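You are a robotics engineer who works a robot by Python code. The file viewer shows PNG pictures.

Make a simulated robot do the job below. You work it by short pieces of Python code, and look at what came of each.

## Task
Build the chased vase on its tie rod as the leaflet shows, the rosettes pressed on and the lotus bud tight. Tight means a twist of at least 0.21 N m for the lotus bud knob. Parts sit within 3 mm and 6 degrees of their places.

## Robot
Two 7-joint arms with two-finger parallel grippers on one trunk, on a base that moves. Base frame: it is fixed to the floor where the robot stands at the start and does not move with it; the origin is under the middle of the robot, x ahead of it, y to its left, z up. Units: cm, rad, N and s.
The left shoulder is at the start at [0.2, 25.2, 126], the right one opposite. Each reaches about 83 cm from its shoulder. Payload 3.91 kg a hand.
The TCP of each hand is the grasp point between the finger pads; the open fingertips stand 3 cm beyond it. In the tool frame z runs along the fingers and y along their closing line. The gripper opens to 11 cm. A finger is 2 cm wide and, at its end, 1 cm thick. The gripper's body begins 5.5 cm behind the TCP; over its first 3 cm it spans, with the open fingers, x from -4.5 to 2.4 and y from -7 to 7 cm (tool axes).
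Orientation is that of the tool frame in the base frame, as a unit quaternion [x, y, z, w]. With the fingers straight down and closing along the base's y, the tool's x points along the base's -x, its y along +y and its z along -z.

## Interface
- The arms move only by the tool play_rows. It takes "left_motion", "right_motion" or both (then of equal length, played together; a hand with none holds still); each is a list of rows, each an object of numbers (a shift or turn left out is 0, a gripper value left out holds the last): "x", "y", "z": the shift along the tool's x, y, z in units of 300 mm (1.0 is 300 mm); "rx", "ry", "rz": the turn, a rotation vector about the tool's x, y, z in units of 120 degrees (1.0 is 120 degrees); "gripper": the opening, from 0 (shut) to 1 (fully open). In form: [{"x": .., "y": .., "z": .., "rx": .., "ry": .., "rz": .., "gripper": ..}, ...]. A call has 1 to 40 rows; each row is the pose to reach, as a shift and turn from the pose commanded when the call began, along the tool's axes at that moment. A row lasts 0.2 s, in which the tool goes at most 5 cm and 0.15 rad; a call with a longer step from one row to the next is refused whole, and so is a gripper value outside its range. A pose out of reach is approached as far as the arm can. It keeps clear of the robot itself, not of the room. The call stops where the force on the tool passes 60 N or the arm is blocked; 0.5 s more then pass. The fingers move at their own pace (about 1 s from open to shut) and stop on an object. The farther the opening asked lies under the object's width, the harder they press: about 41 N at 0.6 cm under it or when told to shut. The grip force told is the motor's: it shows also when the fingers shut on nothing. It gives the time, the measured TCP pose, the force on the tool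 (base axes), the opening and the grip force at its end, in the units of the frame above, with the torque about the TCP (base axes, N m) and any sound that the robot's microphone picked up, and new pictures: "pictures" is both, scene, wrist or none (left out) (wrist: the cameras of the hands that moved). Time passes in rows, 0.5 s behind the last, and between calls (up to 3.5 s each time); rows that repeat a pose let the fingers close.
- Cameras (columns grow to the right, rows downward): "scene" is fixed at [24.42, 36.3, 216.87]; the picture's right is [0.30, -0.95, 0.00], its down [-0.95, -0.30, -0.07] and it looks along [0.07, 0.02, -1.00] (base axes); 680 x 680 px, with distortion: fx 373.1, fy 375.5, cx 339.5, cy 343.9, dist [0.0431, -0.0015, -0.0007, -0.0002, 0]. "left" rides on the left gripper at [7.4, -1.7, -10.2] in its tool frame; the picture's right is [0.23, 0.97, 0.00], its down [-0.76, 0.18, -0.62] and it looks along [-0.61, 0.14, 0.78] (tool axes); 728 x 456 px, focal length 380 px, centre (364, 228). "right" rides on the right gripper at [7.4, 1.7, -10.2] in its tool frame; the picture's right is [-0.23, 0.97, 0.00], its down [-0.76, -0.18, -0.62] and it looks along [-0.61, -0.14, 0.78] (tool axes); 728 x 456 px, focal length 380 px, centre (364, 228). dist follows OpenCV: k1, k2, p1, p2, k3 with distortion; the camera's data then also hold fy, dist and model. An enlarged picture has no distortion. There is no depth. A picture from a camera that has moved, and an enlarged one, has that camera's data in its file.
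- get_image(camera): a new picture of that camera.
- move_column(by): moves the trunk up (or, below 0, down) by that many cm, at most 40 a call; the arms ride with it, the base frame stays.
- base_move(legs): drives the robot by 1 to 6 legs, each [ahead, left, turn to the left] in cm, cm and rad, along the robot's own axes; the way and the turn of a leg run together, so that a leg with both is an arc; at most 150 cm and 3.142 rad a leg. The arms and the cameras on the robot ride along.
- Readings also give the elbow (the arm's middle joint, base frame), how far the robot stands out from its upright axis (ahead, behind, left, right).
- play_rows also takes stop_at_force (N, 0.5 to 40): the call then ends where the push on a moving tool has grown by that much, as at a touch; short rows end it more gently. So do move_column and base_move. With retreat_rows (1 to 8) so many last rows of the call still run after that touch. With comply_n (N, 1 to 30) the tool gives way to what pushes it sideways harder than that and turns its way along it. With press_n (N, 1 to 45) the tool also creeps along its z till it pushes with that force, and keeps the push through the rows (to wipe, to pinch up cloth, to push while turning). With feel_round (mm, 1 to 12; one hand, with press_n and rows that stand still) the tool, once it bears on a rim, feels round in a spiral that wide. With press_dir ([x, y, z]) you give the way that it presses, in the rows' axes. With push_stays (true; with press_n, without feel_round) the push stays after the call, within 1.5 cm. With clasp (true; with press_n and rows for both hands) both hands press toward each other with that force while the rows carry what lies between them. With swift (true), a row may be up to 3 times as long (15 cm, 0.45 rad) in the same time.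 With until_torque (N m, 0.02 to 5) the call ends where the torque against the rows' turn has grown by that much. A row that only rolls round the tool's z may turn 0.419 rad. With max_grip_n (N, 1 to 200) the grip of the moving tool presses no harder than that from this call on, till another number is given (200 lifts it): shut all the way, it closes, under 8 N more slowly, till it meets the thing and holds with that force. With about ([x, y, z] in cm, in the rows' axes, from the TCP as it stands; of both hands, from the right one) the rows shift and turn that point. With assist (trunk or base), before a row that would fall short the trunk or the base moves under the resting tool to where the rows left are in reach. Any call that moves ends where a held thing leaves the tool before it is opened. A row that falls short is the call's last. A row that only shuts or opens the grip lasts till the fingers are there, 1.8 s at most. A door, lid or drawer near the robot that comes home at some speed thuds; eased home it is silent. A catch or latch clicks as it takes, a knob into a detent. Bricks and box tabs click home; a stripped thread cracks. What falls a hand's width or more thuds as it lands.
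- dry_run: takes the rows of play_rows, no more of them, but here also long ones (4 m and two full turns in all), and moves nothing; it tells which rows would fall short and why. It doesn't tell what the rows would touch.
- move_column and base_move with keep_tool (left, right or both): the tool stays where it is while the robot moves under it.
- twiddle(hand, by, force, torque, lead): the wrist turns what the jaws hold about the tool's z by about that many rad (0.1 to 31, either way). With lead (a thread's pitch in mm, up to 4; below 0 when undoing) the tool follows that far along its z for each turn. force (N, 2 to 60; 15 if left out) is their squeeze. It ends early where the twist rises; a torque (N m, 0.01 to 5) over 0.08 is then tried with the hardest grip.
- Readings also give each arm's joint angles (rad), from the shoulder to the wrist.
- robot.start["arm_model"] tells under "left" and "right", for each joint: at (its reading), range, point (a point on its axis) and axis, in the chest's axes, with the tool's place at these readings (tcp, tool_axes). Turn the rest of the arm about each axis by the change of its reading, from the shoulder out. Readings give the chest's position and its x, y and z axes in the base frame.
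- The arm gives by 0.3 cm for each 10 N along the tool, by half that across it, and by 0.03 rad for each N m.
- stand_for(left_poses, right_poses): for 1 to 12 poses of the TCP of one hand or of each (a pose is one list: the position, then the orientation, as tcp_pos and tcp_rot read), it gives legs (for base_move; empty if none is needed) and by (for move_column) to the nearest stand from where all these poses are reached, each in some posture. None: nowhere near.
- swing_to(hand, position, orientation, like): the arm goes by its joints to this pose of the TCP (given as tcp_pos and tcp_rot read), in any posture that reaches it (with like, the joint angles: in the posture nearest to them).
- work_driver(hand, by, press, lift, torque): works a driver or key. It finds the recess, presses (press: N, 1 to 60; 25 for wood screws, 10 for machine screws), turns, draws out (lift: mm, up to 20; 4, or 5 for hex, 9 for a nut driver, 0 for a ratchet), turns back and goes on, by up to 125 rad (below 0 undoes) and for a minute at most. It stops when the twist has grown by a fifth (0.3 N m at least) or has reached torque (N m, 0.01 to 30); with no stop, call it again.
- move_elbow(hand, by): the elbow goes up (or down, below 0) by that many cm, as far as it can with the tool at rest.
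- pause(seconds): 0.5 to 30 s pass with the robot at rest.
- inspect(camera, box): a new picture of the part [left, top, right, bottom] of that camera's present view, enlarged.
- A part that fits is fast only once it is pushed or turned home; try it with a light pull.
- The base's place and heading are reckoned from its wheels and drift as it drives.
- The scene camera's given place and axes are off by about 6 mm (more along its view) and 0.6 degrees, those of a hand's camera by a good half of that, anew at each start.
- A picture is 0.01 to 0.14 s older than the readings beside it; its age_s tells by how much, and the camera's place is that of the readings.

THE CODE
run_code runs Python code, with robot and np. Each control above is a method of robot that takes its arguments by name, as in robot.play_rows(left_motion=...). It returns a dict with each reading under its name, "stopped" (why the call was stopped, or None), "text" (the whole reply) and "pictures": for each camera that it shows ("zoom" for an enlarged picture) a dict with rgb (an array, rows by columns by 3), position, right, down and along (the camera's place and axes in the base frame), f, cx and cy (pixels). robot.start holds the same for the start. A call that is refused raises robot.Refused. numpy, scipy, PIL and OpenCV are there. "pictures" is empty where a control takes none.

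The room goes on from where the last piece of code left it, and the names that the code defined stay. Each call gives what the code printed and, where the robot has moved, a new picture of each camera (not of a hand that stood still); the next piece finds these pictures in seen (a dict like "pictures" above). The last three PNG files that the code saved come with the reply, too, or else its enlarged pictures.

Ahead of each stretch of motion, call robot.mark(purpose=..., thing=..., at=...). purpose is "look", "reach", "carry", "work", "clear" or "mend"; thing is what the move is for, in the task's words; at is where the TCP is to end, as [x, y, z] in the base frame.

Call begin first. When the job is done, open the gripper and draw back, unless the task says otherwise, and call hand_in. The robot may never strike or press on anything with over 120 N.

Request:
begin()

```text
The code runs in /workdir/runs/start0.
time: 0.0
left_tcp_pos: [34.46, 33.4, 114.55]
left_tcp_rot: [-0.001, 1.0, 0.0, 0.0]
left_ft_force: [-0.5, 0.4, -0.1]
left_moment: [-0.02, 0.0, -0.02]
left_gripper_width: 11.02
left_grasp_force: 0.0
left_joint angles: [-0.497, 2.047, 0.688, 2.142, 1.904, -1.377, 0.833]
left_elbow: [11.79, 53.99, 138.51]
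right_tcp_pos: [42.61, -7.24, 114.2]
right_tcp_rot: [0.0, 1.0, 0.0, 0.001]
right_ft_force: [0.1, -0.2, 0.5]
right_moment: [-0.02, -0.01, 0.02]
right_gripper_width: 11.01
right_grasp_force: 0.1
right_joint angles: [2.546, 0.063, -2.51, 1.71, -0.562, 0.925, -2.306]
right_elbow: [24.02, -25.55, 149.74]
trunk travel left (down, up): [-51.4, 0.0]
robot x, y, heading: [-0.21, 0.25, -0.001]
stands out: [48.1, 28.0, 61.8, 32.2]
chest position: [-1.69, 0.01, 126.21]
chest axes: [[0.9929, 0.0, -0.1193], [0.0, 1.0, 0.0], [0.1193, 0.0, 0.9929]]
at 0 s; pictures: scene, right, left
```

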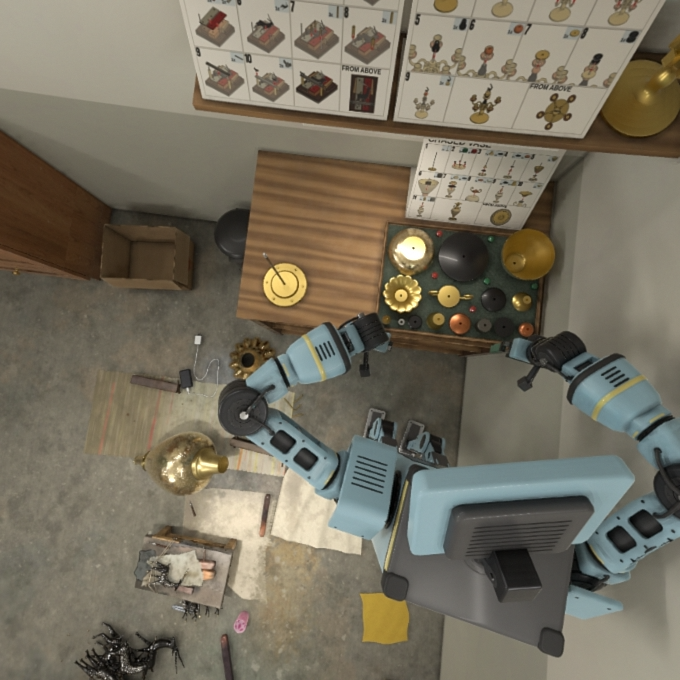

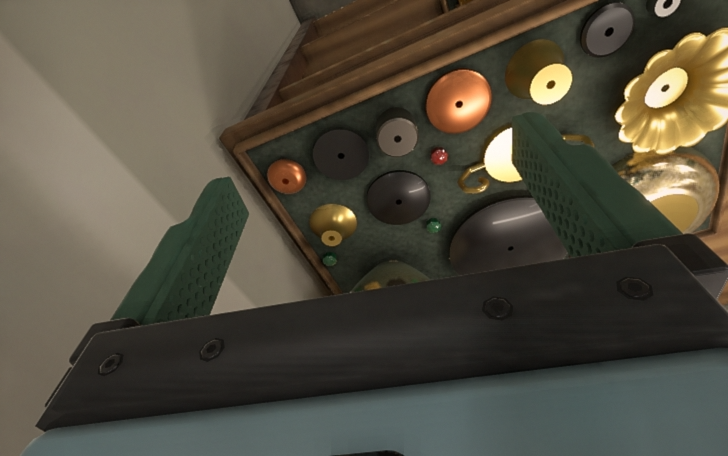

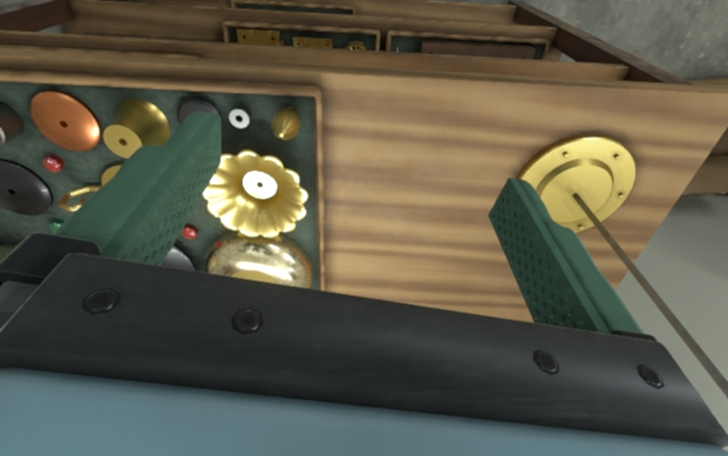

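```python
from PIL import Image
import json
def save(p,name):
    Image.fromarray(p['rgb']).save(name)
print({k:v for k,v in robot.start.items() if k not in('pictures','text')})
for k,p in robot.start['pictures'].items():
    print(k,{a:b for a,b in p.items() if a!='rgb'})
r=robot.inspect(camera='scene',box=[400,130,570,240]); z=r['pictures']['zoom']; save(z,'a.png'); print(r['text'],{a:b for a,b in z.items() if a!='rgb'}, z['rgb'].shape)
r=robot.inspect(camera='scene',box=[370,210,570,350]); z=r['pictures']['zoom']; save(z,'b.png')
r=robot.inspect(camera='scene',box=[240,235,330,325]); z=r['pictures']['zoom']; save(z,'c.png')
```

```text
{'stopped': None, 'time': 0.0, 'left_tcp_pos': [34.46, 33.4, 114.55], 'left_tcp_rot': [-0.001, 1.0, 0.0, 0.0], 'left_ft_force': [-0.5, 0.4, -0.1], 'left_moment': [-0.02, 0.0, -0.02], 'left_gripper_width': 11.02, 'left_grasp_force': 0.0, 'left_joint angles': [-0.497, 2.047, 0.688, 2.142, 1.904, -1.377, 0.833], 'left_elbow': [11.79, 53.99, 138.51], 'right_tcp_pos': [42.61, -7.24, 114.2], 'right_tcp_rot': [0.0, 1.0, 0.0, 0.001], 'right_ft_force': [0.1, -0.2, 0.5], 'right_moment': [-0.02, -0.01, 0.02], 'right_gripper_width': 11.01, 'right_grasp_force': 0.1, 'right_joint angles': [2.546, 0.063, -2.51, 1.71, -0.562, 0.925, -2.306], 'right_elbow': [24.02, -25.55, 149.74], 'trunk travel left (down, up)': [-51.4, 0.0], 'robot x, y, heading': [-0.21, 0.25, -0.001], 'stands out': [48.1, 28.0, 61.8, 32.2], 'chest position': [-1.69, 0.01, 126.21], 'chest axes': [[0.9929, 0.0, -0.1193], [0.0, 1.0, 0.0], [0.1193, 0.0, 0.9929]], 'arm_model': {'left': {'at': [-0.49794, 2.04727, 0.68714, 2.14134, 1.90363, -1.37759, 0.83235], 'range': [[-1.15192, 2.96706], [-0.40143, 2.56563], [-2.56563, 2.56563], [0.03491, 2.51327], [-2.86234, 2.86234], [-2.00713, 2.00713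], [-3.00197, 3.00197]], 'point': [[2.0, 18.2, 0.0], [2.0, 25.2, 0.0], [4.19, 34.07, 4.02], [12.14, 53.9, 13.79], [20.91, 48.55, 13.91], [35.11, 33.41, 11.58], [35.77, 33.41, 6.12]], 'axis': [[0.0, -1.0, 0.0], [0.8786, 0.0, -0.4776], [-0.219, -0.8886, -0.403], [0.2293, 0.3546, -0.9065], [-0.6799, 0.7248, 0.1115], [-0.7332, -0.6742, -0.0886], [-0.1198, -0.0002, 0.9928]], 'slides': [False, False, False, False, False, False, False], 'tcp': [37.39, 33.41, -7.28], 'tool_axes': [[-0.9928, -0.0014, -0.1198], [-0.0015, 1.0, 0.0001], [0.1198, 0.0002, -0.9928]]}, 'right': {'at': [2.54661, 0.06283, -2.51048, 1.71025, -0.56165, 0.92537, -2.30628], 'range': [[-1.15192, 2.96706], [-0.40143, 2.56563], [-2.56563, 2.56563], [0.03491, 2.51327], [-2.86234, 2.86234], [-2.00713, 2.00713], [-3.00197, 3.00197]], 'point': [[2.0, -18.2, 0.0], [2.0, -25.2, 0.0], [7.59, -25.83, 8.25], [22.69, -25.52, 26.24], [30.58, -19.64, 23.28], [43.22, -7.28, 12.16], [43.88, -7.28, 6.7]], 'axis': [[0.0, -1.0, 0.0], [0.8281, 0.0, -0.5605], [0.5594, -0.0627, 0.8265], [-0.4603, 0.8057, 0.3727], [0.6049, 0.5919, -0.5326], [-0.7356, 0.6715, -0.0892], [0.1204, 0.0, -0.9927]], 'slides': [False, False, False, False, False, False, False], 'tcp': [45.51, -7.28, -6.7], 'tool_axes': [[-0.9927, 0.0007, -0.1204], [0.0007, 1.0, 0.0001], [0.1204, 0.0, -0.9927]]}}}
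scene {'position': array([ 24.42,  36.3 , 216.87]), 'right': array([ 0.2978, -0.9546,  0.    ]), 'down': array([-0.9519, -0.297 , -0.0748]), 'along': array([ 0.0714,  0.0223, -0.9972]), 'f': 373.1, 'cx': 339.5, 'cy': 343.9, 'fy': 375.5, 'dist': array([ 0.0431, -0.0015, -0.0007, -0.0002,  0.    ]), 'model': 'radial', 'age_s': 0.025}
right {'position': array([ 35.26,  -5.46, 124.32]), 'right': array([2.267e-01, 9.740e-01, 5.000e-04]), 'down': array([ 0.7609, -0.1774,  0.6241]), 'along': array([ 0.6079, -0.141 , -0.7813]), 'f': 380.0, 'cx': 364.0, 'cy': 228.0, 'age_s': 0.034}
left {'position': array([ 27.  ,  31.64, 124.79]), 'right': array([-2.278e-01,  9.737e-01,  9.000e-04]), 'down': array([0.7616, 0.1776, 0.6232]), 'along': array([ 0.6067,  0.1427, -0.782 ]), 'f': 380.0, 'cx': 364.0, 'cy': 228.0, 'age_s': 0.043}
4.08 times; it has an f, cx and cy of its own {'position': array([ 24.42,  36.3 , 216.87]), 'right': array([ 0.2978, -0.9546,  0.    ]), 'down': array([-0.9519, -0.297 , -0.0748]), 'along': array([ 0.0714,  0.0223, -0.9972]), 'f': 1522.9, 'cx': -243.6, 'cy': 973.5, 'age_s': 0.025} (680, 680, 3)
at 0 s; pictures: a.png, b.png, c.png
```

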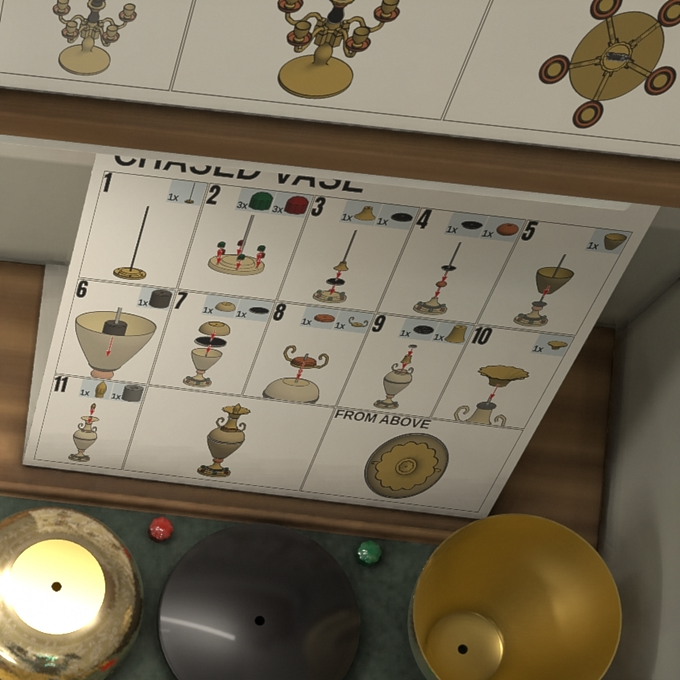

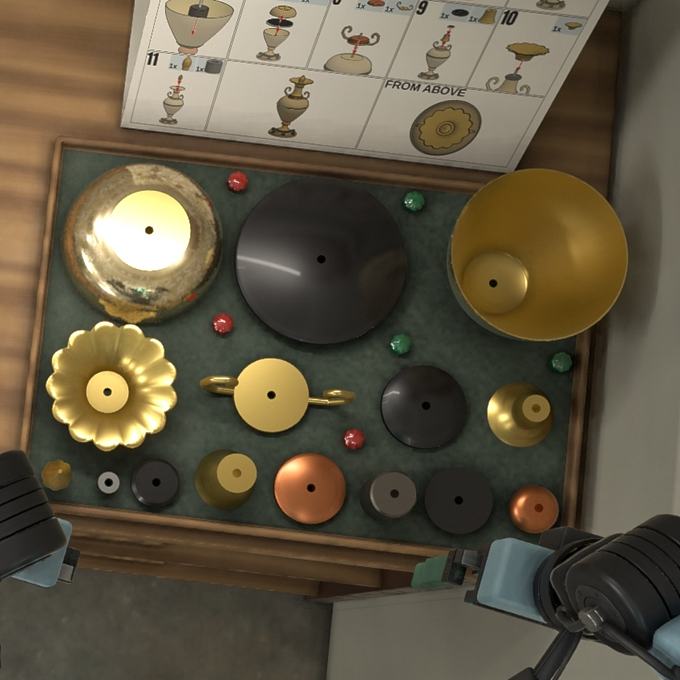

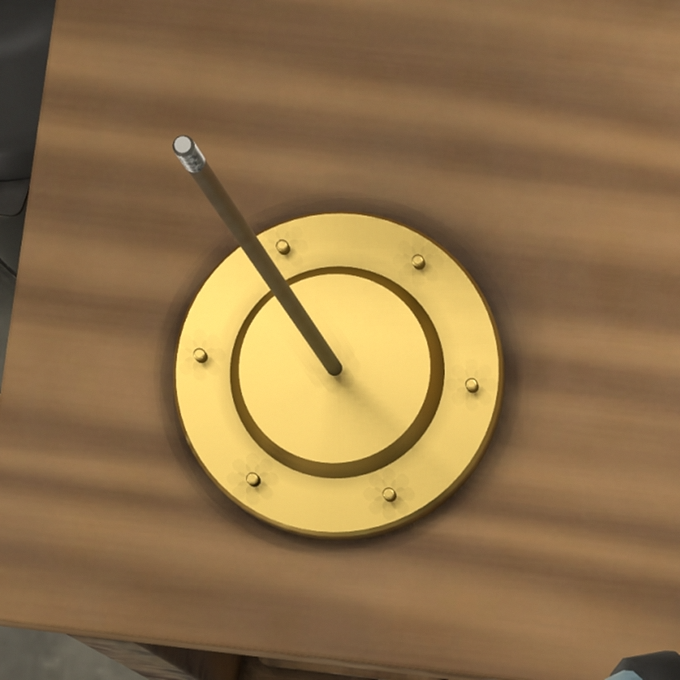

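```python
def zoom(cam,box,name=None):
    r=robot.inspect(camera=cam,box=box); z=r['pictures']['zoom']
    if name: save(z,name)
    return z
z1=zoom('scene',[415,138,475,198],'a.png')
z2=zoom('scene',[462,140,522,200],'b.png')
z3=zoom('scene',[502,145,562,205],'c.png')
```

```text
at 0 s; pictures: a.png, b.png, c.png
```

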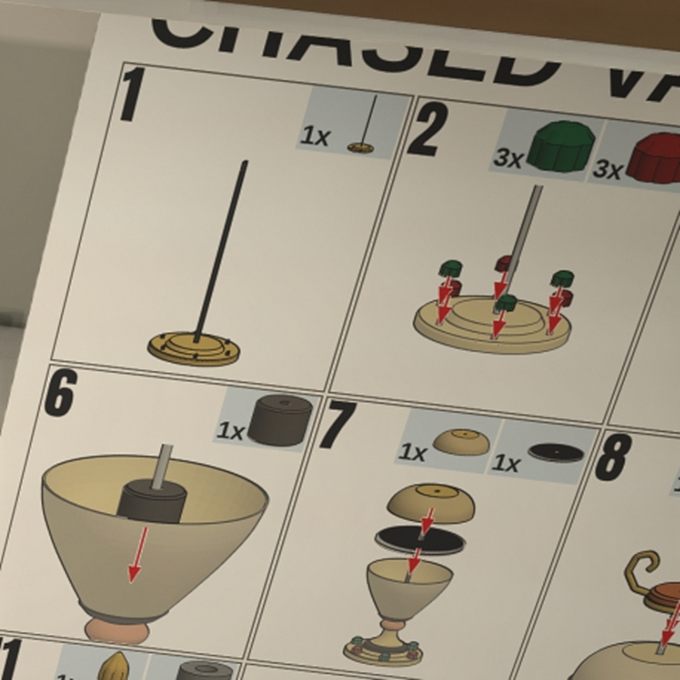

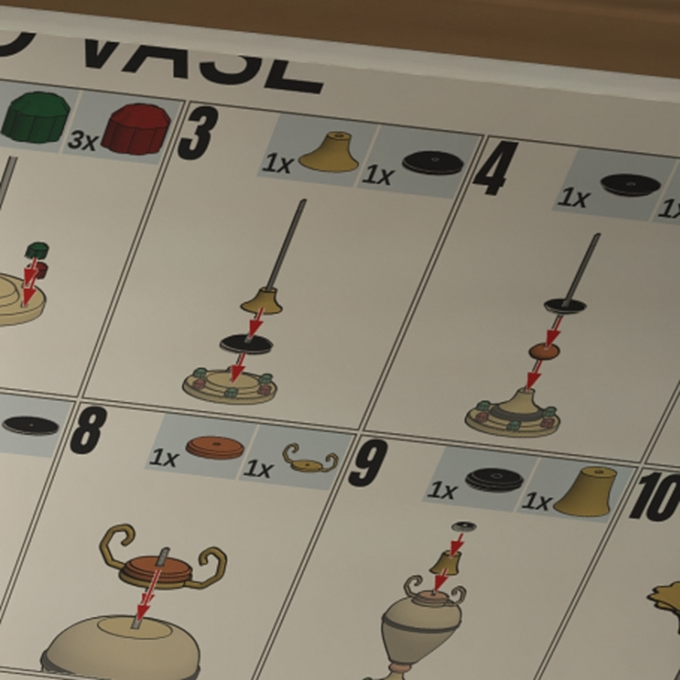

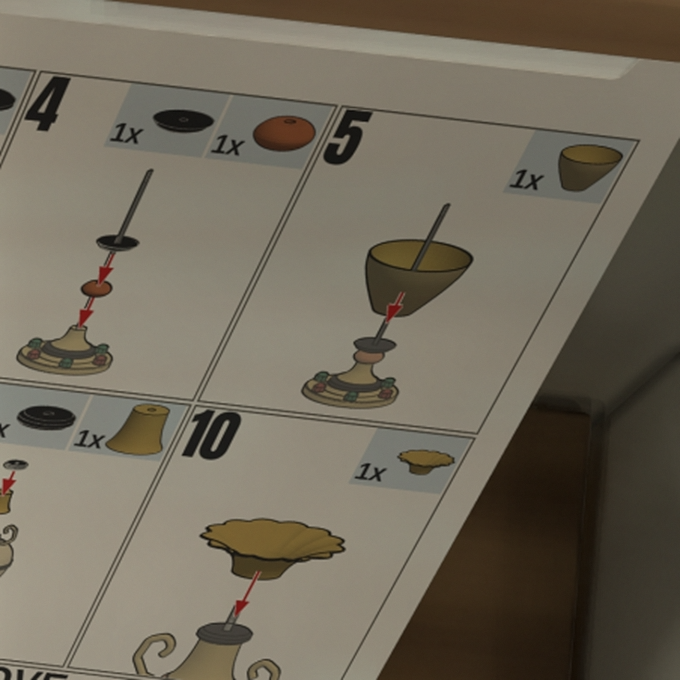

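```python
z1=zoom('scene',[402,175,462,235],'a.png')
z2=zoom('scene',[440,175,500,235],'b.png')
z3=zoom('scene',[478,175,538,235],'c.png')
```

```text
at 0 s; pictures: a.png, b.png, c.png
```

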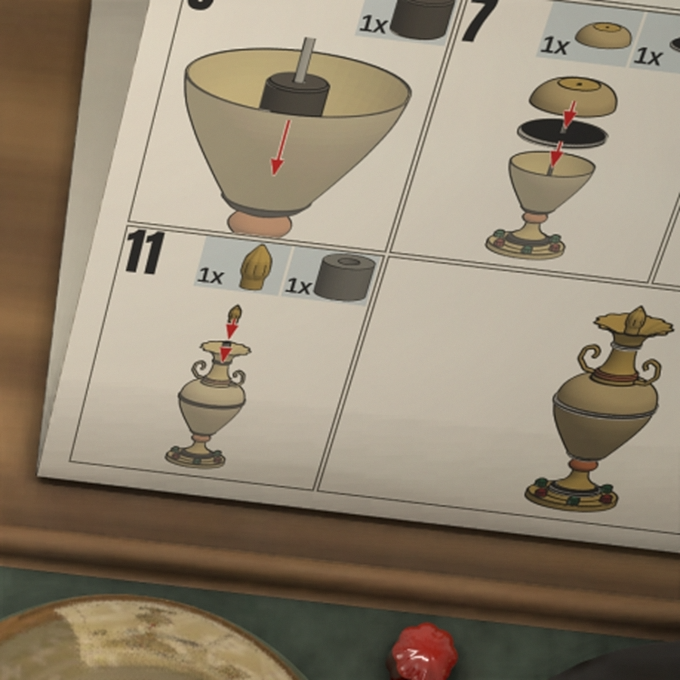

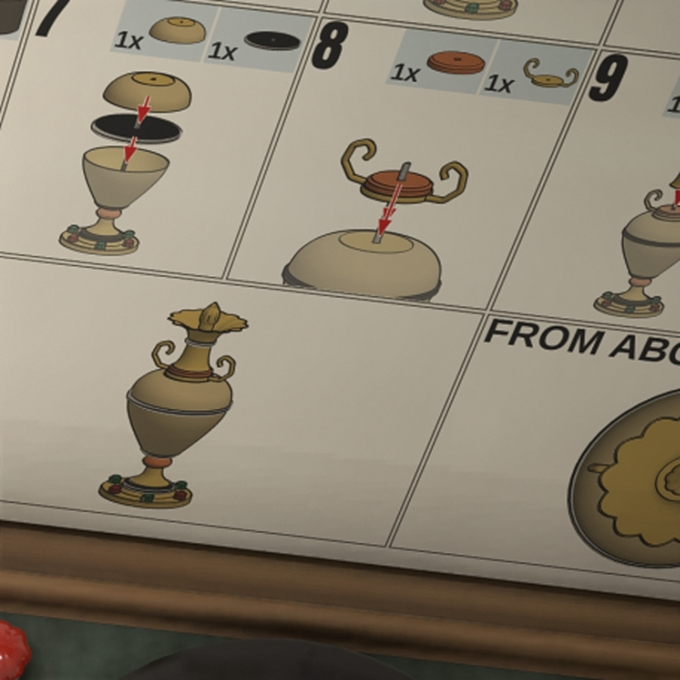

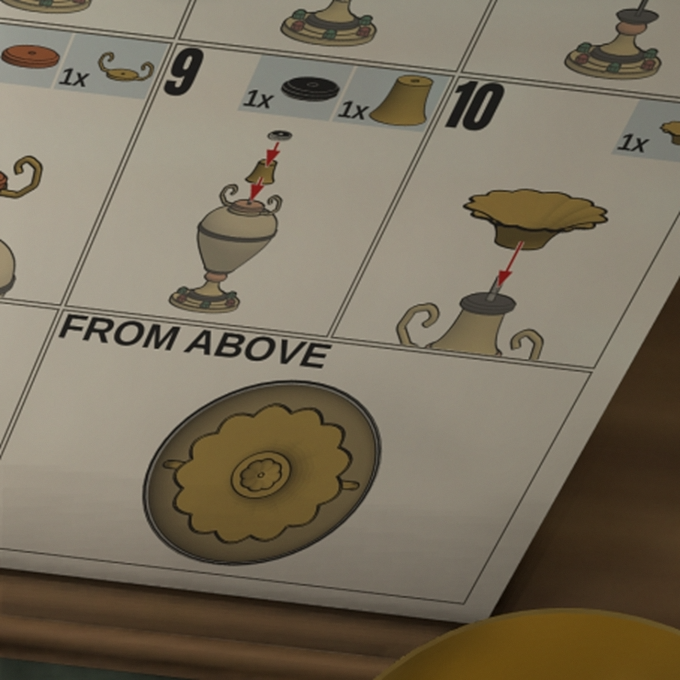

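```python
zr1=zoom('right',[230,100,450,300],'a.png')
zr2=zoom('right',[400,0,728,290],'b.png')
zl1=zoom('left',[0,70,330,300],'c.png')
for z in (zr1,zr2,zl1): print(z['rgb'].shape,z['f'],z['cx'],z['cy'])
```

```text
(456, 728, 3) 866.4 418.7 291.8
(456, 728, 3) 597.5 155.6 358.5
(456, 728, 3) 753.4 721.7 313.3
at 0 s; pictures: a.png, b.png, c.png
```

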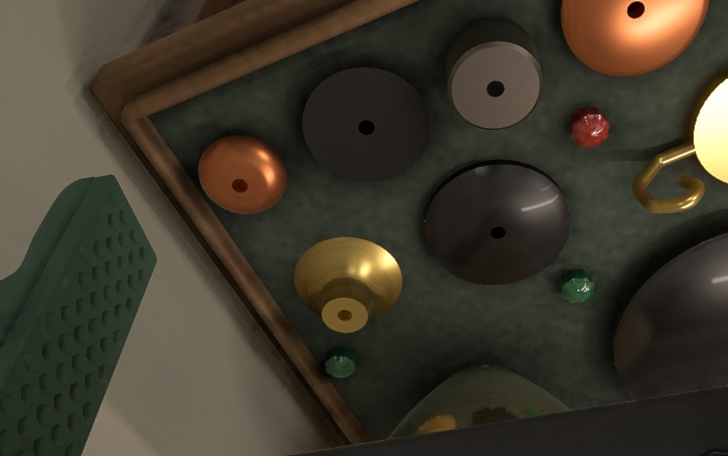

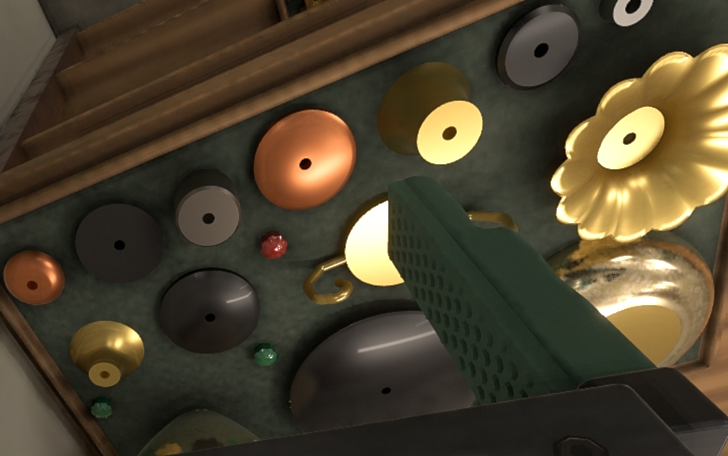

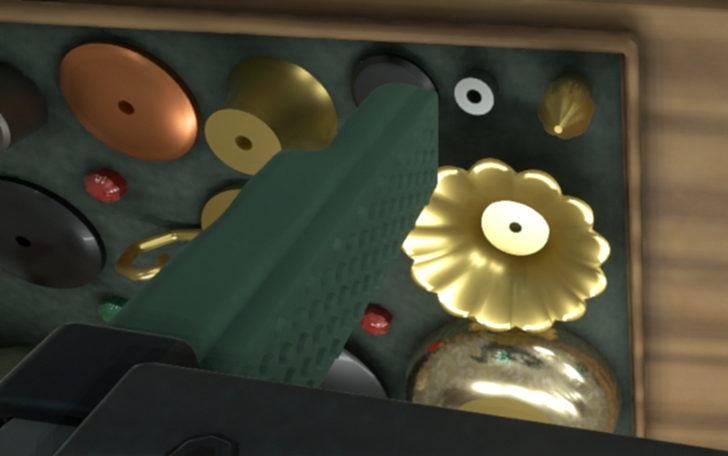

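```python
zs1=zoom('scene',[378,222,491,335],'a.png')
zs2=zoom('scene',[450,225,563,338],'b.png')
zl2=zoom('left',[490,120,728,400],'c.png')
for z in (zs1,zs2,zl2): print(z['rgb'].shape,z['f'],z['cx'],z['cy'])
```

```text
(680, 680, 3) 2261.6 -232.1 731.4
(680, 680, 3) 2277.4 -667.0 714.6
(456, 728, 3) 618.8 135.2 175.9
at 0 s; pictures: a.png, b.png, c.png
```

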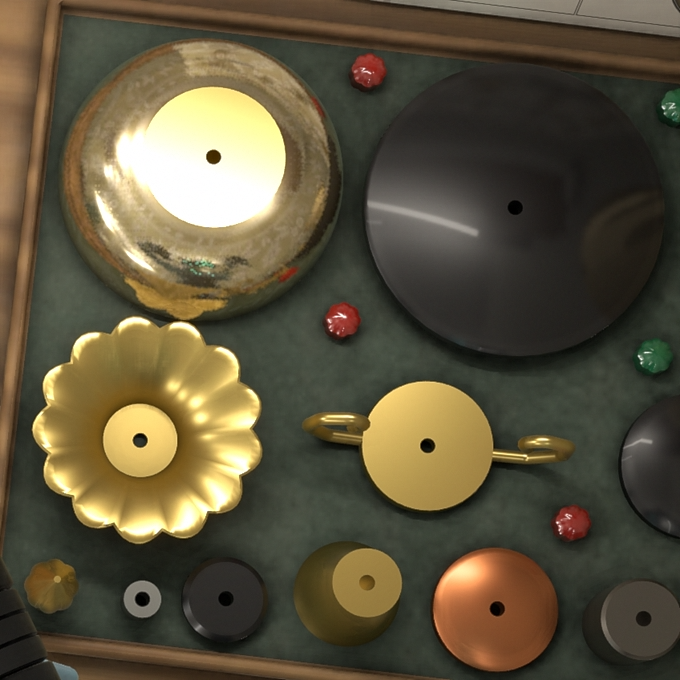

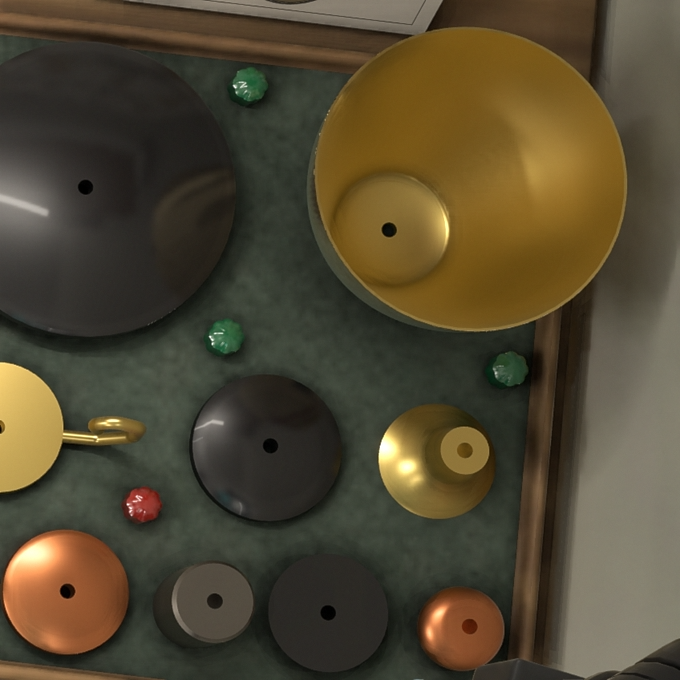

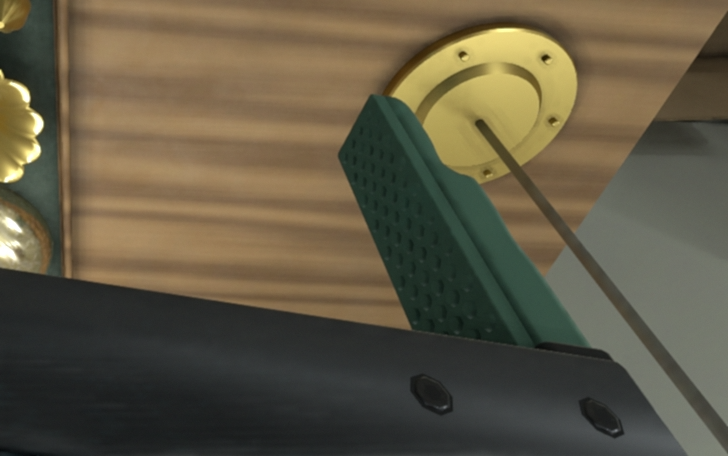

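```python
import cv2
from scipy.spatial.transform import Rotation as Rot
from scipy.optimize import least_squares
np.set_printoptions(precision=2,suppress=True,linewidth=160)
zb=zoom('scene',[240,235,330,325])
def camR(p): 
    M=np.array([p['right'],p['down'],p['along']]).T
    U,S,Vt=np.linalg.svd(M); return U@Vt
def refine(p,uv,rad):
    g=p['rgb'].astype(float).sum(2); u,v=uv
    for it in range(3):
        y,x=np.mgrid[0:g.shape[0],0:g.shape[1]]
        d=np.hypot(x-u,y-v); ring=(d>rad*1.35)&(d<rad*1.7); inner=d<rad*0.5
        bg=np.median(g[ring]); fg=np.median(g[inner])
        w=np.clip((bg-g)/(bg-fg),0,1)*(d<rad*1.35); w=np.clip((w-0.25)/0.5,0,1)
        u,v=(w*x).sum()/w.sum(),(w*y).sum()/w.sum()
    return (u,v),2*np.sqrt(w.sum()/np.pi)
OBS=[] # (camname, pic, point, uv, sigma)
def add(cam,p,d,rad=None,sig=0.7):
    for k,uv in d.items():
        if rad and not k.startswith(('red','green','bud','peg','rod')):
            uv2,dia=refine(p,uv,rad); print(cam,k,np.round(uv2,1),round(dia,1)); uv=uv2
        OBS.append((cam,p,k,np.array(uv,float),sig*(3 if k.startswith(('red','green')) else 1)))
add('scene',zs1,dict(dome=(213.5,156.5),big=(515,207.5),lip=(140,440),handles=(427.5,445.5),bud=(57.5,579),spacer=(142.5,599),small=(225.5,598.5),neck=(367,582.5),copper=(497,608.5),weight=(643.5,618.5),red1=(368,71),red2=(342,320),red3=(572,522)),8)
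add('scene',zs2,dict(big=(85.5,187),cup=(389,229.5),bdome=(270,445.5),foot=(464.5,450),copper=(67.5,591),weight=(214.5,601),dish=(328,612.5),ball=(469.5,626.5),green1=(249,86),green2=(225,337),green3=(508,369)),8)
add('right',zr1,dict(ball=(239.5,185.5),dish=(366.5,127.5),weight=(495,88.5),bdome=(498,232.5),foot=(344.5,315),red3=(590,127),green2=(577,286),green3=(340,362)),8)
add('right',zr2,dict(copper=(305,163.5),neck=(449,133),small=(541,50),lip=(629,138),big=(386,390.5)),6.5)
add('right',zr2,dict(spacer=(632.5,6)))
add('left',zl1,dict(copper=(126,107),neck=(243,142.5),spacer=(474,96),bud=(558,130),lip=(515,227),bdome=(22.5,241),red3=(105,185),red2=(376,320)),7)
add('scene',zb,dict(pegA=(200,354),pegB=(282.5,245.5),pegC=(418,260.5),pegD=(472,384),pegE=(389.5,493.5),pegF=(253,478.5),rodbase=(335.5,369.5),rodtop=(182,144.5)),sig=1)
add('left',zl2,dict(pegE=(464.5,56.5),pegF=(548,60),pegA=(555,122),pegB=(489,175),rodbase=(480,123)),sig=1)
```

```text
scene dome [213.  156.4] 14.6
scene big [514.8 207.2] 14.6
scene lip [139.8 439.9] 14.8
scene handles [427.2 445.3] 14.5
scene spacer [142.  598.7] 14.7
scene small [225.5 598.2] 14.8
scene neck [367.1 581.9] 15.2
scene copper [496.8 608.3] 14.7
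scene weight [643.2 618.1] 15.3
scene big [ 85.1 186.7] 14.7
scene cup [388.7 229.4] 14.7
scene bdome [270.  445.3] 14.9
scene foot [464.6 450. ] 15.4
scene copper [ 67.  590.7] 14.8
scene weight [214.4 600.6] 15.5
scene dish [327.7 612.3] 15.0
scene ball [469.3 626. ] 15.4
right ball [239.3 185.3] 14.6
right dish [366.1 127.2] 15.4
right weight [495.   88.5] 16.9
right bdome [497.5 232.2] 13.4
right foot [344.4 315. ] 12.5
right copper [304.9 163.6] 11.5
right neck [449.1 132.8] 13.6
right small [540.8  49.9] 13.9
right lip [629.  138.2] 11.8
right big [385.8 390.3] 7.8
left copper [125.7 107.1] 13.9
left neck [243.3 142.5] 14.4
left spacer [473.6  96.1] 13.9
left lip [514.9 227.1] 11.1
left bdome [ 22.9 241.5] 12.1
at 0 s; pictures: 017_zoom.png
```

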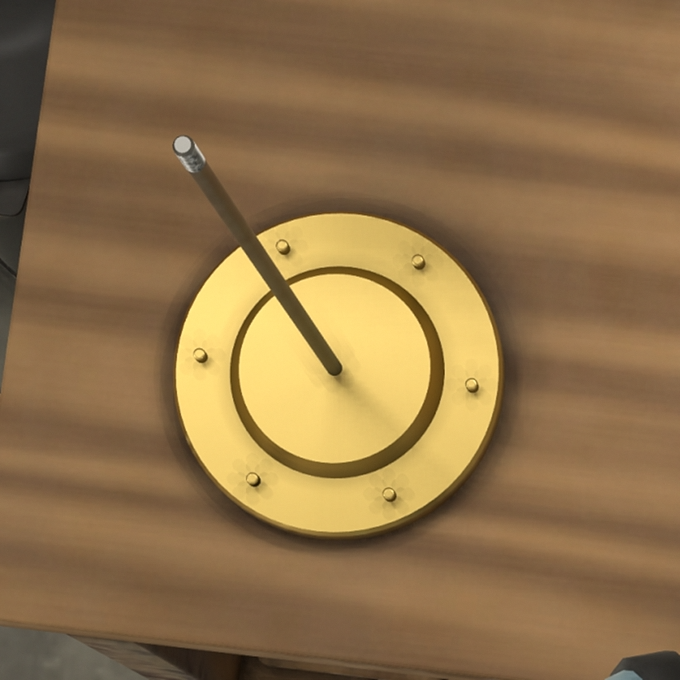

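```python
CAL={c:np.zeros(6) for c in('scene','left','right')}
def campose(p,cam,cal=None):
    c=(cal or CAL)[cam]; R=camR(p)
    return np.array(p['position'])+R@c[:3], R@Rot.from_rotvec(c[3:]).as_matrix()
def proj(p,cam,X,cal=None):
    C,R=campose(p,cam,cal); q=(np.array(X,float)-C)@R
    return np.stack([p['cx']+p['f']*q[...,0]/q[...,2],p['cy']+p['f']*q[...,1]/q[...,2]],-1)
def ray(p,cam,uv,cal=None):
    C,R=campose(p,cam,cal); d=R@np.array([(uv[0]-p['cx'])/p['f'],(uv[1]-p['cy'])/p['f'],1]); return C,d/np.linalg.norm(d)
def atz(p,cam,uv,z):
    C,d=ray(p,cam,uv); return C+d*(z-C[2])/d[2]
def tri(rs):
    A=np.zeros((3,3));b=np.zeros(3)
    for C,d in rs:
        M=np.eye(3)-np.outer(d,d);A+=M;b+=M@C
    return np.linalg.solve(A,b)
PTS={}
def bundle(extra=None,verbose=True):
    global CAL,PTS
    names=sorted({o[2] for o in OBS})
    names=[n for n in names if len({(o[0],tuple(np.round(o[1]['position'],1))) for o in OBS if o[2]==n})>1]
    obs=[o for o in OBS if o[2] in names]
    X0=[tri([ray(o[1],o[0],o[3]) for o in obs if o[2]==n]) for n in names]
    cams=['scene','left','right']
    Rs=[camR(o[1]) for o in obs]
    def unpack(x):
        return {c:x[6*i:6*i+6] for i,c in enumerate(cams)},{n:x[18+3*i:21+3*i] for i,n in enumerate(names)}
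    def res(x):
        cal,P=unpack(x); out=[]
        dR={c:Rot.from_rotvec(cal[c][3:]).as_matrix() for c in cams}
        for o,R in zip(obs,Rs):
            p=o[1]; C=np.array(p['position'])+R@cal[o[0]][:3]; q=(P[o[2]]-C)@(R@dR[o[0]])
            out+=[(p['cx']+p['f']*q[0]/q[2]-o[3][0])/o[4],(p['cy']+p['f']*q[1]/q[2]-o[3][1])/o[4]]
        out+=list(cal['scene']/np.array([.4,.4,.8,.007,.007,.007]))
        for c in('left','right'): out+=list(cal[c]/np.array([.22,.22,.3,.004,.004,.004]))
        if extra: out+=list(extra(P,cal))
        return np.array(out)
    s=least_squares(res,np.concatenate([CAL[c] for c in cams]+X0),loss='soft_l1',f_scale=2)
    CAL,PTS=unpack(s.x)
    cov=np.linalg.inv(s.jac.T@s.jac); sd=np.sqrt(np.diag(cov))
    if verbose:
        for i,c in enumerate(cams): print(c,CAL[c][:3],np.degrees(CAL[c][3:]),'sd',sd[6*i:6*i+3],np.degrees(sd[6*i+3:6*i+6]))
        for i,n in enumerate(names): print(n,PTS[n],sd[18+3*i:21+3*i])
        rr=s.fun[:2*len(obs)].reshape(-1,2)
        print('rms',np.sqrt((rr**2).mean()),[(o[0],o[2],np.round(r*o[4],1)) for o,r in zip(obs,rr) if np.abs(r).max()>2])
def ex1(P,cal):
    pg=[P[k] for k in P if k.startswith('peg')]
    zm=np.mean([p[2] for p in pg])
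    return [(p[2]-zm)/0.05 for p in pg]
bundle(ex1)
```

```text
scene [-0.21 -0.07  0.99] [-0.09 -0.57  0.22] sd [0.37 0.35 0.73] [0.17 0.18 0.16]
left [0.08 0.03 0.26] [-0.05  0.17  0.04] sd [0.2  0.18 0.25] [0.19 0.19 0.16]
right [-0.19  0.05 -0.29] [-0.06  0.   -0.1 ] sd [0.22 0.18 0.26] [0.19 0.19 0.16]
ball [ 57.97 -21.31  82.69] [0.36 0.37 0.55]
bdome [65.24 -7.73 81.53] [0.37 0.29 0.48]
big [76.89  7.14 82.14] [0.45 0.25 0.49]
bud [46.56 27.26 86.14] [0.27 0.22 0.44]
copper [53.35  1.37 81.46] [0.3  0.24 0.45]
dish [ 56.57 -13.58  81.68] [0.33 0.31 0.52]
foot [ 67.57 -17.84  83.88] [0.4  0.34 0.49]
green2 [70.89 -3.55 81.05] [0.45 0.29 0.59]
green3 [ 74.05 -20.27  80.83] [0.5  0.41 0.66]
lip [57.04 24.51 80.79] [0.32 0.23 0.47]
neck [51.79  9.98 85.29] [0.28 0.21 0.41]
pegA [47.25 72.95 81.24] [0.32 0.51 0.51]
pegB [53.52 70.76 81.25] [0.35 0.5  0.51]
pegE [43.44 62.09 81.25] [0.29 0.42 0.51]
pegF [42.21 68.62 81.25] [0.29 0.48 0.51]
red2 [67.66 14.9  80.78] [0.44 0.26 0.61]
red3 [59.71 -1.56 81.06] [0.35 0.27 0.5 ]
rodbase [48.35 66.28 81.91] [0.31 0.46 0.52]
small [49.2  16.98 81.41] [0.28 0.22 0.45]
spacer [47.63 21.78 82.01] [0.27 0.22 0.44]
weight [54.73 -6.24 84.11] [0.31 0.27 0.45]
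rms 0.22471169841523386 []
at 0 s; pictures: none, as the robot has not moved
```

```python
zL=zoom('scene',[400,130,570,240])
cs=[(103,170),(637,232),(478,512),(33,461)]
rs=[ray(zL,'scene',c) for c in cs]; C=rs[0][0]; D=np.array([r[1] for r in rs])
# parallelogram: t0 d0 - t1 d1 + t2 d2 - t3 d3=0
t=np.linalg.svd((D*np.array([1,-1,1,-1])[:,None]).T)[2][-1]; t=np.abs(t)
t*= (81.5-C[2])/(D[3,2]*t[3]); Q=C+D*t[:,None]; print(Q)
e1=Q[1]-Q[0]; e2=Q[3]-Q[0]; print(np.linalg.norm(e1),np.linalg.norm(e2),np.degrees(np.arccos(e1@e2/np.linalg.norm(e1)/np.linalg.norm(e2))))
def rect(u0,u1,v0,v1,W=1000):
    H=int(W*(v1-v0)*np.linalg.norm(e2)/((u1-u0)*np.linalg.norm(e1)))
    u,v=np.meshgrid(np.linspace(u0,u1,W),np.linspace(v0,v1,H))
    X=Q[0]+u[...,None]*e1+v[...,None]*e2
    s=robot.start['pictures']['scene']
    uv=proj(s,'scene',X[[0,0,-1,-1],[0,-1,0,-1]]); 
    n=(uv-[s['cx'],s['cy']])/s['f']; r2=(n**2).sum(1,keepdims=True); uv=n*(1+.0431*r2)*[373.1,375.5]+[s['cx'],s['cy']]
    lo=uv.min(0)-3; hi=uv.max(0)+3
    z=zoom('scene',[int(lo[0]),int(lo[1]),int(hi[0])+1,int(hi[1])+1])
    m=proj(z,'scene',X).astype(np.float32)
    return cv2.remap(z['rgb'],m[...,0],m[...,1],cv2.INTER_CUBIC)
Image.fromarray(rect(0.28,0.52,0.66,1.0,800)).save('a.png')
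Image.fromarray(rect(0.6,1.0,0.66,1.0,900)).save('b.png')
Image.fromarray(rect(0.2,0.6,0,0.67,1000)).save('c.png')
```

```text
[[ 97.65  32.94 105.54]
 [105.28  -7.02 104.49]
 [ 92.99  -9.42  80.45]
 [ 85.36  30.54  81.5 ]]
40.69912432333303 27.106289697942657 88.58195441719602
at 0 s; pictures: a.png, b.png, c.png
```

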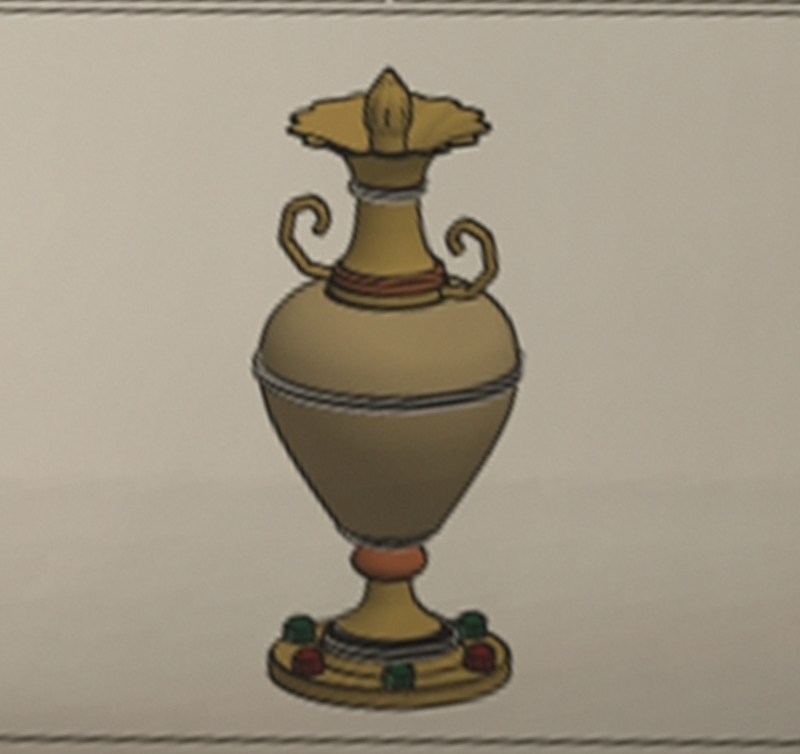

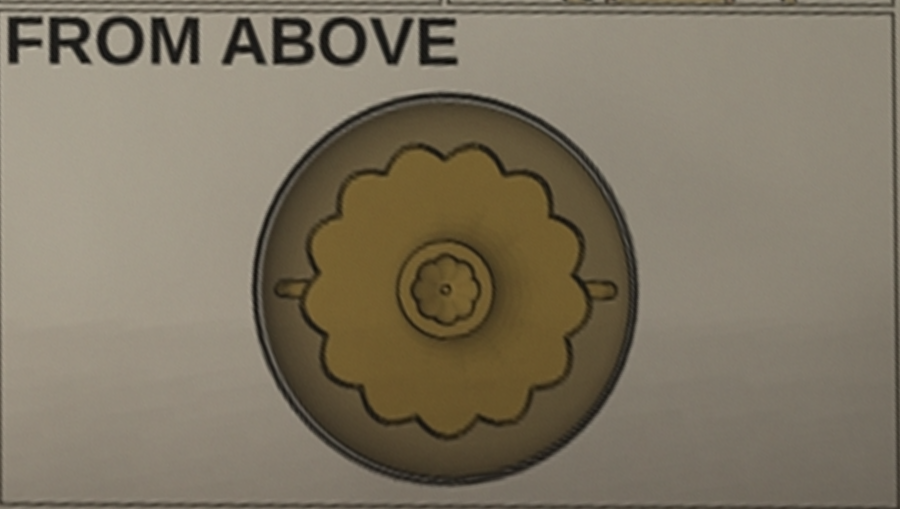

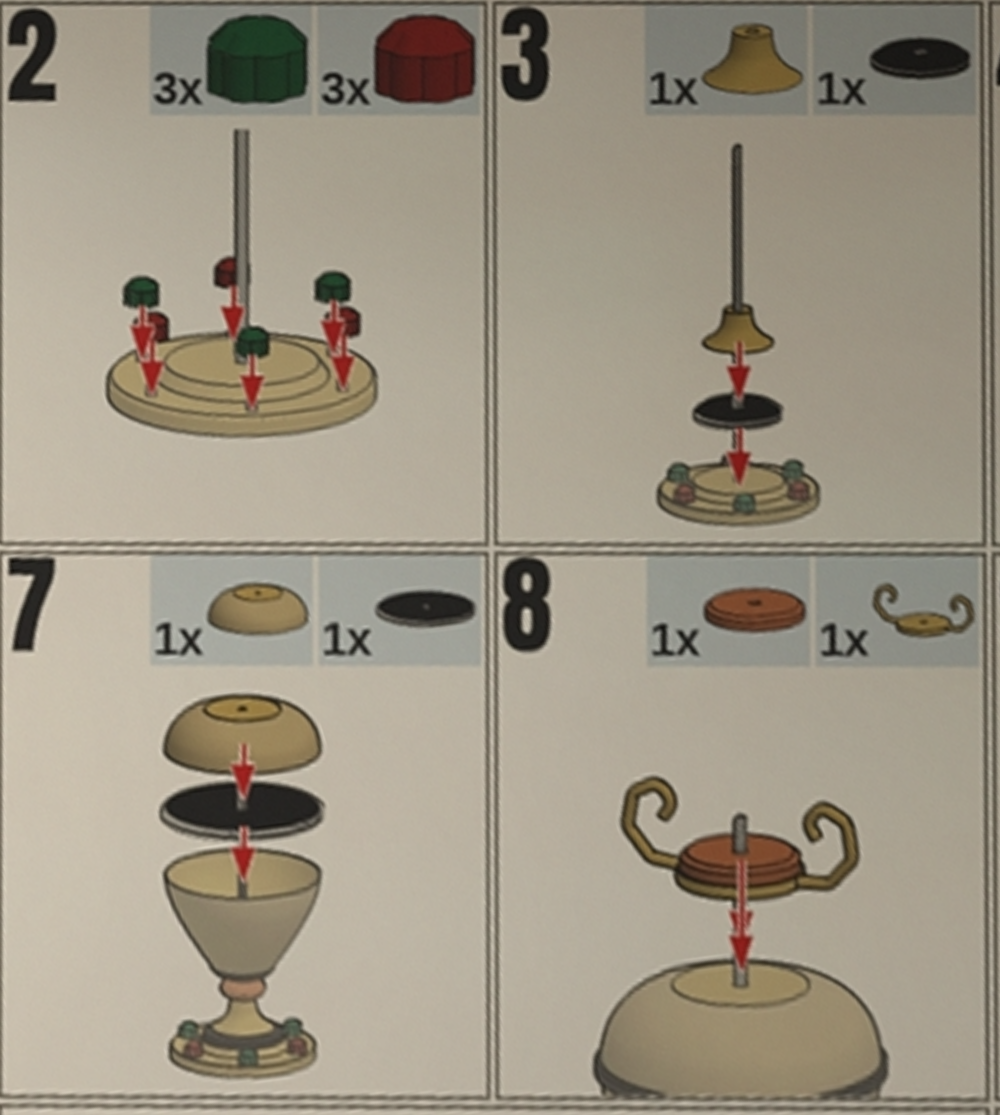

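```python
za=zoom('scene',[200,290,480,570],'a.png')
zg=zoom('scene',[480,315,593,428],'b.png')
zh=zoom('scene',[310,290,410,390],'c.png')
```

```text
at 0 s; pictures: a.png, b.png, c.png
```

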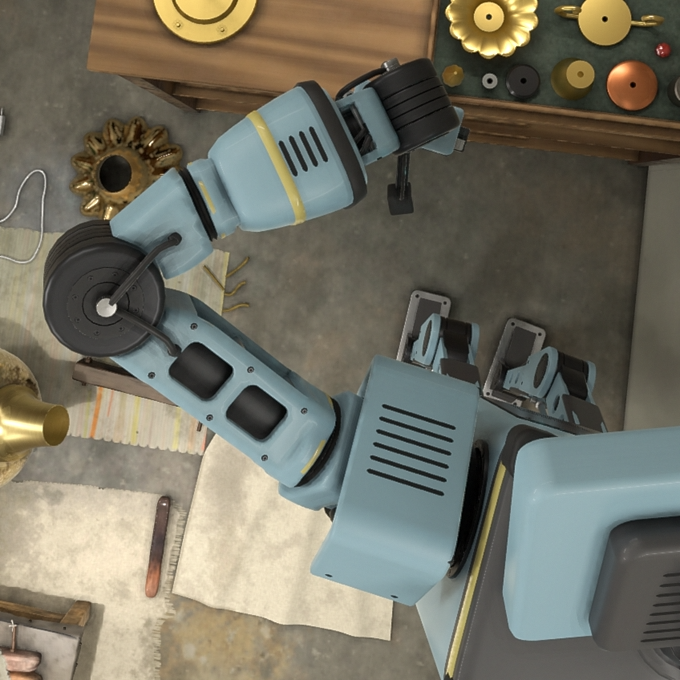

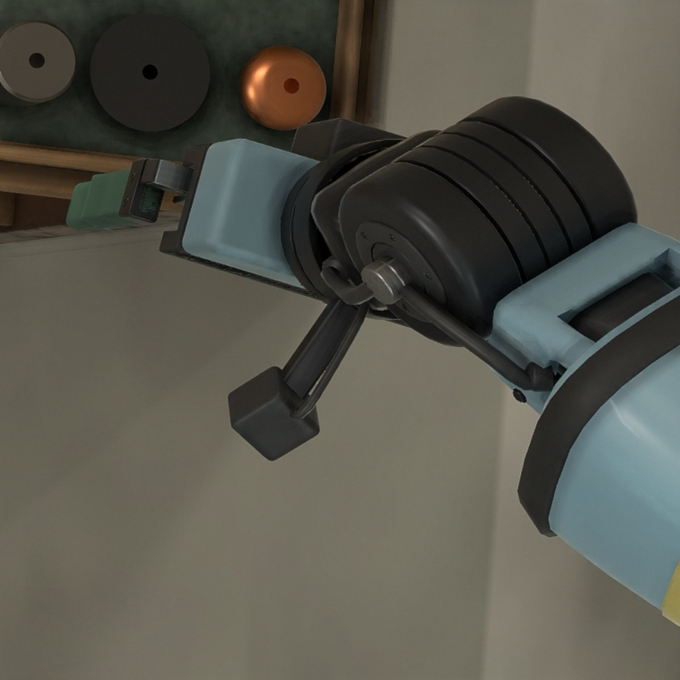

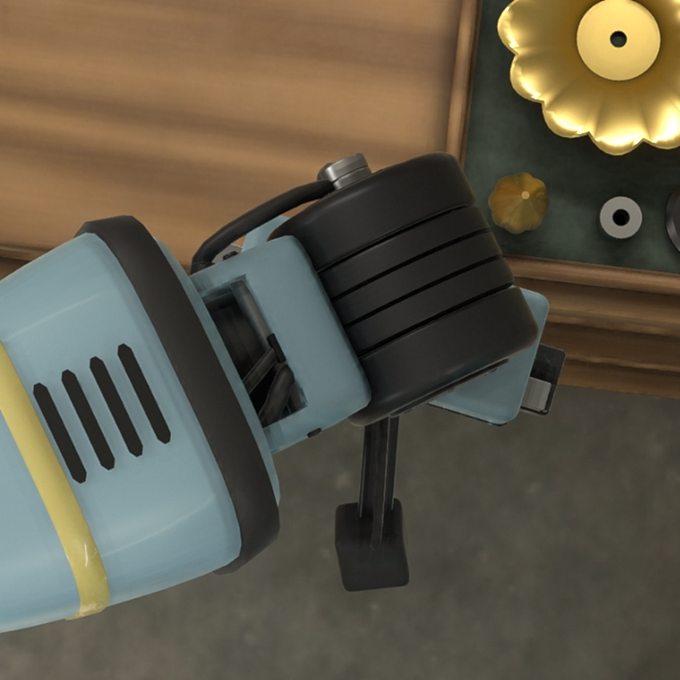

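```python
S0=robot.start['pictures']['scene']
def und(uv):
    K=np.array([[373.1,0,339.5],[0,375.5,343.9],[0,0,1]])
    n=cv2.undistortPoints(np.array([[uv]],float),K,S0['dist'])[0,0]; return n*373.1+[339.5,343.9]
def sz(uv,z): return atz(S0,'scene',und(uv),z)
for n,uv,z in[('tabFL',(237,317),79.6),('tabBL',(259,150),79.6),('tabFR',(503,350),79.6),('tabBR',(556,184),79.6),('wall1',(466,357),0),('wall2',(442,679),0),('wallback',(110,209),0),('wallback2',(215,222),0),('orn',(251,358),8),('vase',(180,462),20),('tool',(238,445),1),('toeL',(377,409),3),('toeR',(417,421),3)]:
    print(n,sz(uv,z))
def pose(r,h): return np.array(r[h+'_tcp_pos'],float),Rot.from_quat(r[h+'_tcp_rot']).as_matrix()
for h,z,pts in(('right',zg,dict(bumpL=(295,125),bumpR=(395,132),bump0=(335,118),bodyTL=(213,143),bodyBL=(182,247),railBL=(160,250),railTL=(188,146),cubeA=(228,398),cubeB=(277,366),cubeC=(320,428),cubeD=(272,461),tipT=(78,183),tipB=(66,225))),('left',zh,dict(cubeTL=(336,506),cubeTR=(402,498),cubeBR=(409,584),cubeBL=(344,590),bodyT=(548,295),bodyB=(512,423)))):
    P,R=pose(robot.start,h)
    for k,uv in pts.items():
        print(h,k,[np.round((atz(z,'scene',uv,P[2]-zz)-P)@R,1).tolist() for zz in((3,) if k.startswith('tip') else(-6,-9,-12))])
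# rod
print('rodtop',[atz(zb,'scene',(182,144.5),z) for z in(114,116,118,120)],PTS['rodbase'])
```

```text
tabFL [31.97 79.77 79.6 ]
tabBL [94.16 91.18 79.6 ]
tabFR [ 48.92 -16.32  79.6 ]
tabBR [113.01 -18.03  79.6 ]
wall1 [ 53.19 -28.31   0.  ]
wall2 [-113.28  -60.23    0.  ]
wallback [ 74.68 195.27   0.  ]
wallback2 [ 85.88 134.73   0.  ]
orn [16.47 87.88  8.  ]
vase [-43.81 102.84  20.  ]
tool [-32.28  81.28   1.  ]
toeL [10.08 12.24  3.  ]
toeR [ 10.42 -11.02   3.  ]
right bumpL [[-4.4, 1.6, -6.0], [-3.7, 3.0, -9.0], [-3.0, 4.3, -12.0]]
right bumpR [[-5.3, -2.4, -6.0], [-4.6, -1.0, -9.0], [-3.9, 0.5, -12.0]]
right bump0 [[-5.2, 0.1, -6.0], [-4.4, 1.5, -9.0], [-3.7, 2.9, -12.0]]
right bodyTL [[-2.6, 4.7, -6.0], [-2.0, 5.9, -9.0], [-1.3, 7.2, -12.0]]
right bodyBL [[2.0, 4.8, -6.0], [2.5, 6.0, -9.0], [3.0, 7.2, -12.0]]
right railBL [[2.4, 5.6, -6.0], [2.8, 6.8, -9.0], [3.3, 8.0, -12.0]]
right railTL [[-2.2, 5.7, -6.0], [-1.6, 6.9, -9.0], [-0.9, 8.1, -12.0]]
right cubeA [[7.5, 1.3, -6.0], [7.8, 2.7, -9.0], [8.1, 4.0, -12.0]]
right cubeB [[5.6, -0.3, -6.0], [6.0, 1.1, -9.0], [6.4, 2.5, -12.0]]
right cubeC [[7.6, -2.6, -6.0], [7.9, -1.2, -9.0], [8.2, 0.3, -12.0]]
right cubeD [[9.5, -1.1, -6.0], [9.7, 0.3, -9.0], [10.0, 1.7, -12.0]]
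right tipT [[-1.0, 6.5, 3.0]]
right tipB [[1.1, 6.5, 3.0]]
left cubeTL [[7.1, -0.3, -6.0], [7.2, -0.1, -9.0], [7.3, -0.0, -12.0]]
left cubeTR [[6.1, -2.5, -6.0], [6.2, -2.4, -9.0], [6.3, -2.2, -12.0]]
left cubeBR [[9.1, -3.7, -6.0], [9.1, -3.5, -9.0], [9.1, -3.3, -12.0]]
left cubeBL [[10.0, -1.4, -6.0], [10.0, -1.3, -9.0], [10.0, -1.2, -12.0]]
left bodyT [[-2.8, -5.6, -6.0], [-2.4, -5.3, -9.0], [-2.0, -5.0, -12.0]]
left bodyB [[2.2, -5.7, -6.0], [2.4, -5.4, -9.0], [2.7, -5.1, -12.0]]
rodtop [array([ 48.98,  67.14, 114.  ]), array([ 48.5 ,  66.54, 116.  ]), array([ 48.02,  65.94, 118.  ]), array([ 47.54,  65.34, 120.  ])] [48.35 66.28 81.91]
at 0 s; pictures: none, as the robot has not moved
```

```python
TH=np.radians(10.6)
def W(u,v,z): return np.array([u*np.cos(TH)-v*np.sin(TH),u*np.sin(TH)+v*np.cos(TH),z],float)
def UV(p): return np.array([p[0]*np.cos(TH)+p[1]*np.sin(TH),-p[0]*np.sin(TH)+p[1]*np.cos(TH),p[2]])
def Rz(a): return Rot.from_euler('z',a).as_matrix()
def ori(az,tilt,side=0):
    # az: heading (deg, base frame) in which the fingers point when tilted; tilt>0: camera on the upper side. az=0,tilt=0 -> tool x=+x
    t=np.radians(tilt); z=np.array([np.sin(t),0,-np.cos(t)]); x=np.array([np.cos(t),0,np.sin(t)]); y=np.cross(z,x)
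    return Rz(np.radians(az))@np.array([x,y,z]).T@Rot.from_euler('x',np.radians(side)).as_matrix()
def P7(p,R): return [float(a) for a in list(p)+list(Rot.from_matrix(R).as_quat())]
for u in (70,82,90,100,110,120):
    try:
        r=robot.stand_for(right_poses=[P7(W(u,-18,83.3),ori(10.6,0))]); print(u,r['text'])
    except robot.Refused as e: print(u,e)
print(r.keys())
```

```text
70 legs: [[15.0, 7.5, 0.0]]
by: -20.0
82 legs: [[15.0, 7.5, 0.0], [0.0, 0.0, 0.524]]
by: -20.0
90 legs: [[15.0, 0.0, 0.0], [0.0, 0.0, 1.047]]
by: -20.0
100 legs: [[15.0, 0.0, 0.0], [0.0, 0.0, 1.047]]
by: -30.0
110 legs: None
by: None
120 legs: None
by: None
dict_keys(['stopped', 'text', 'legs', 'by', 'pictures'])
at 0 s; pictures: scene
```

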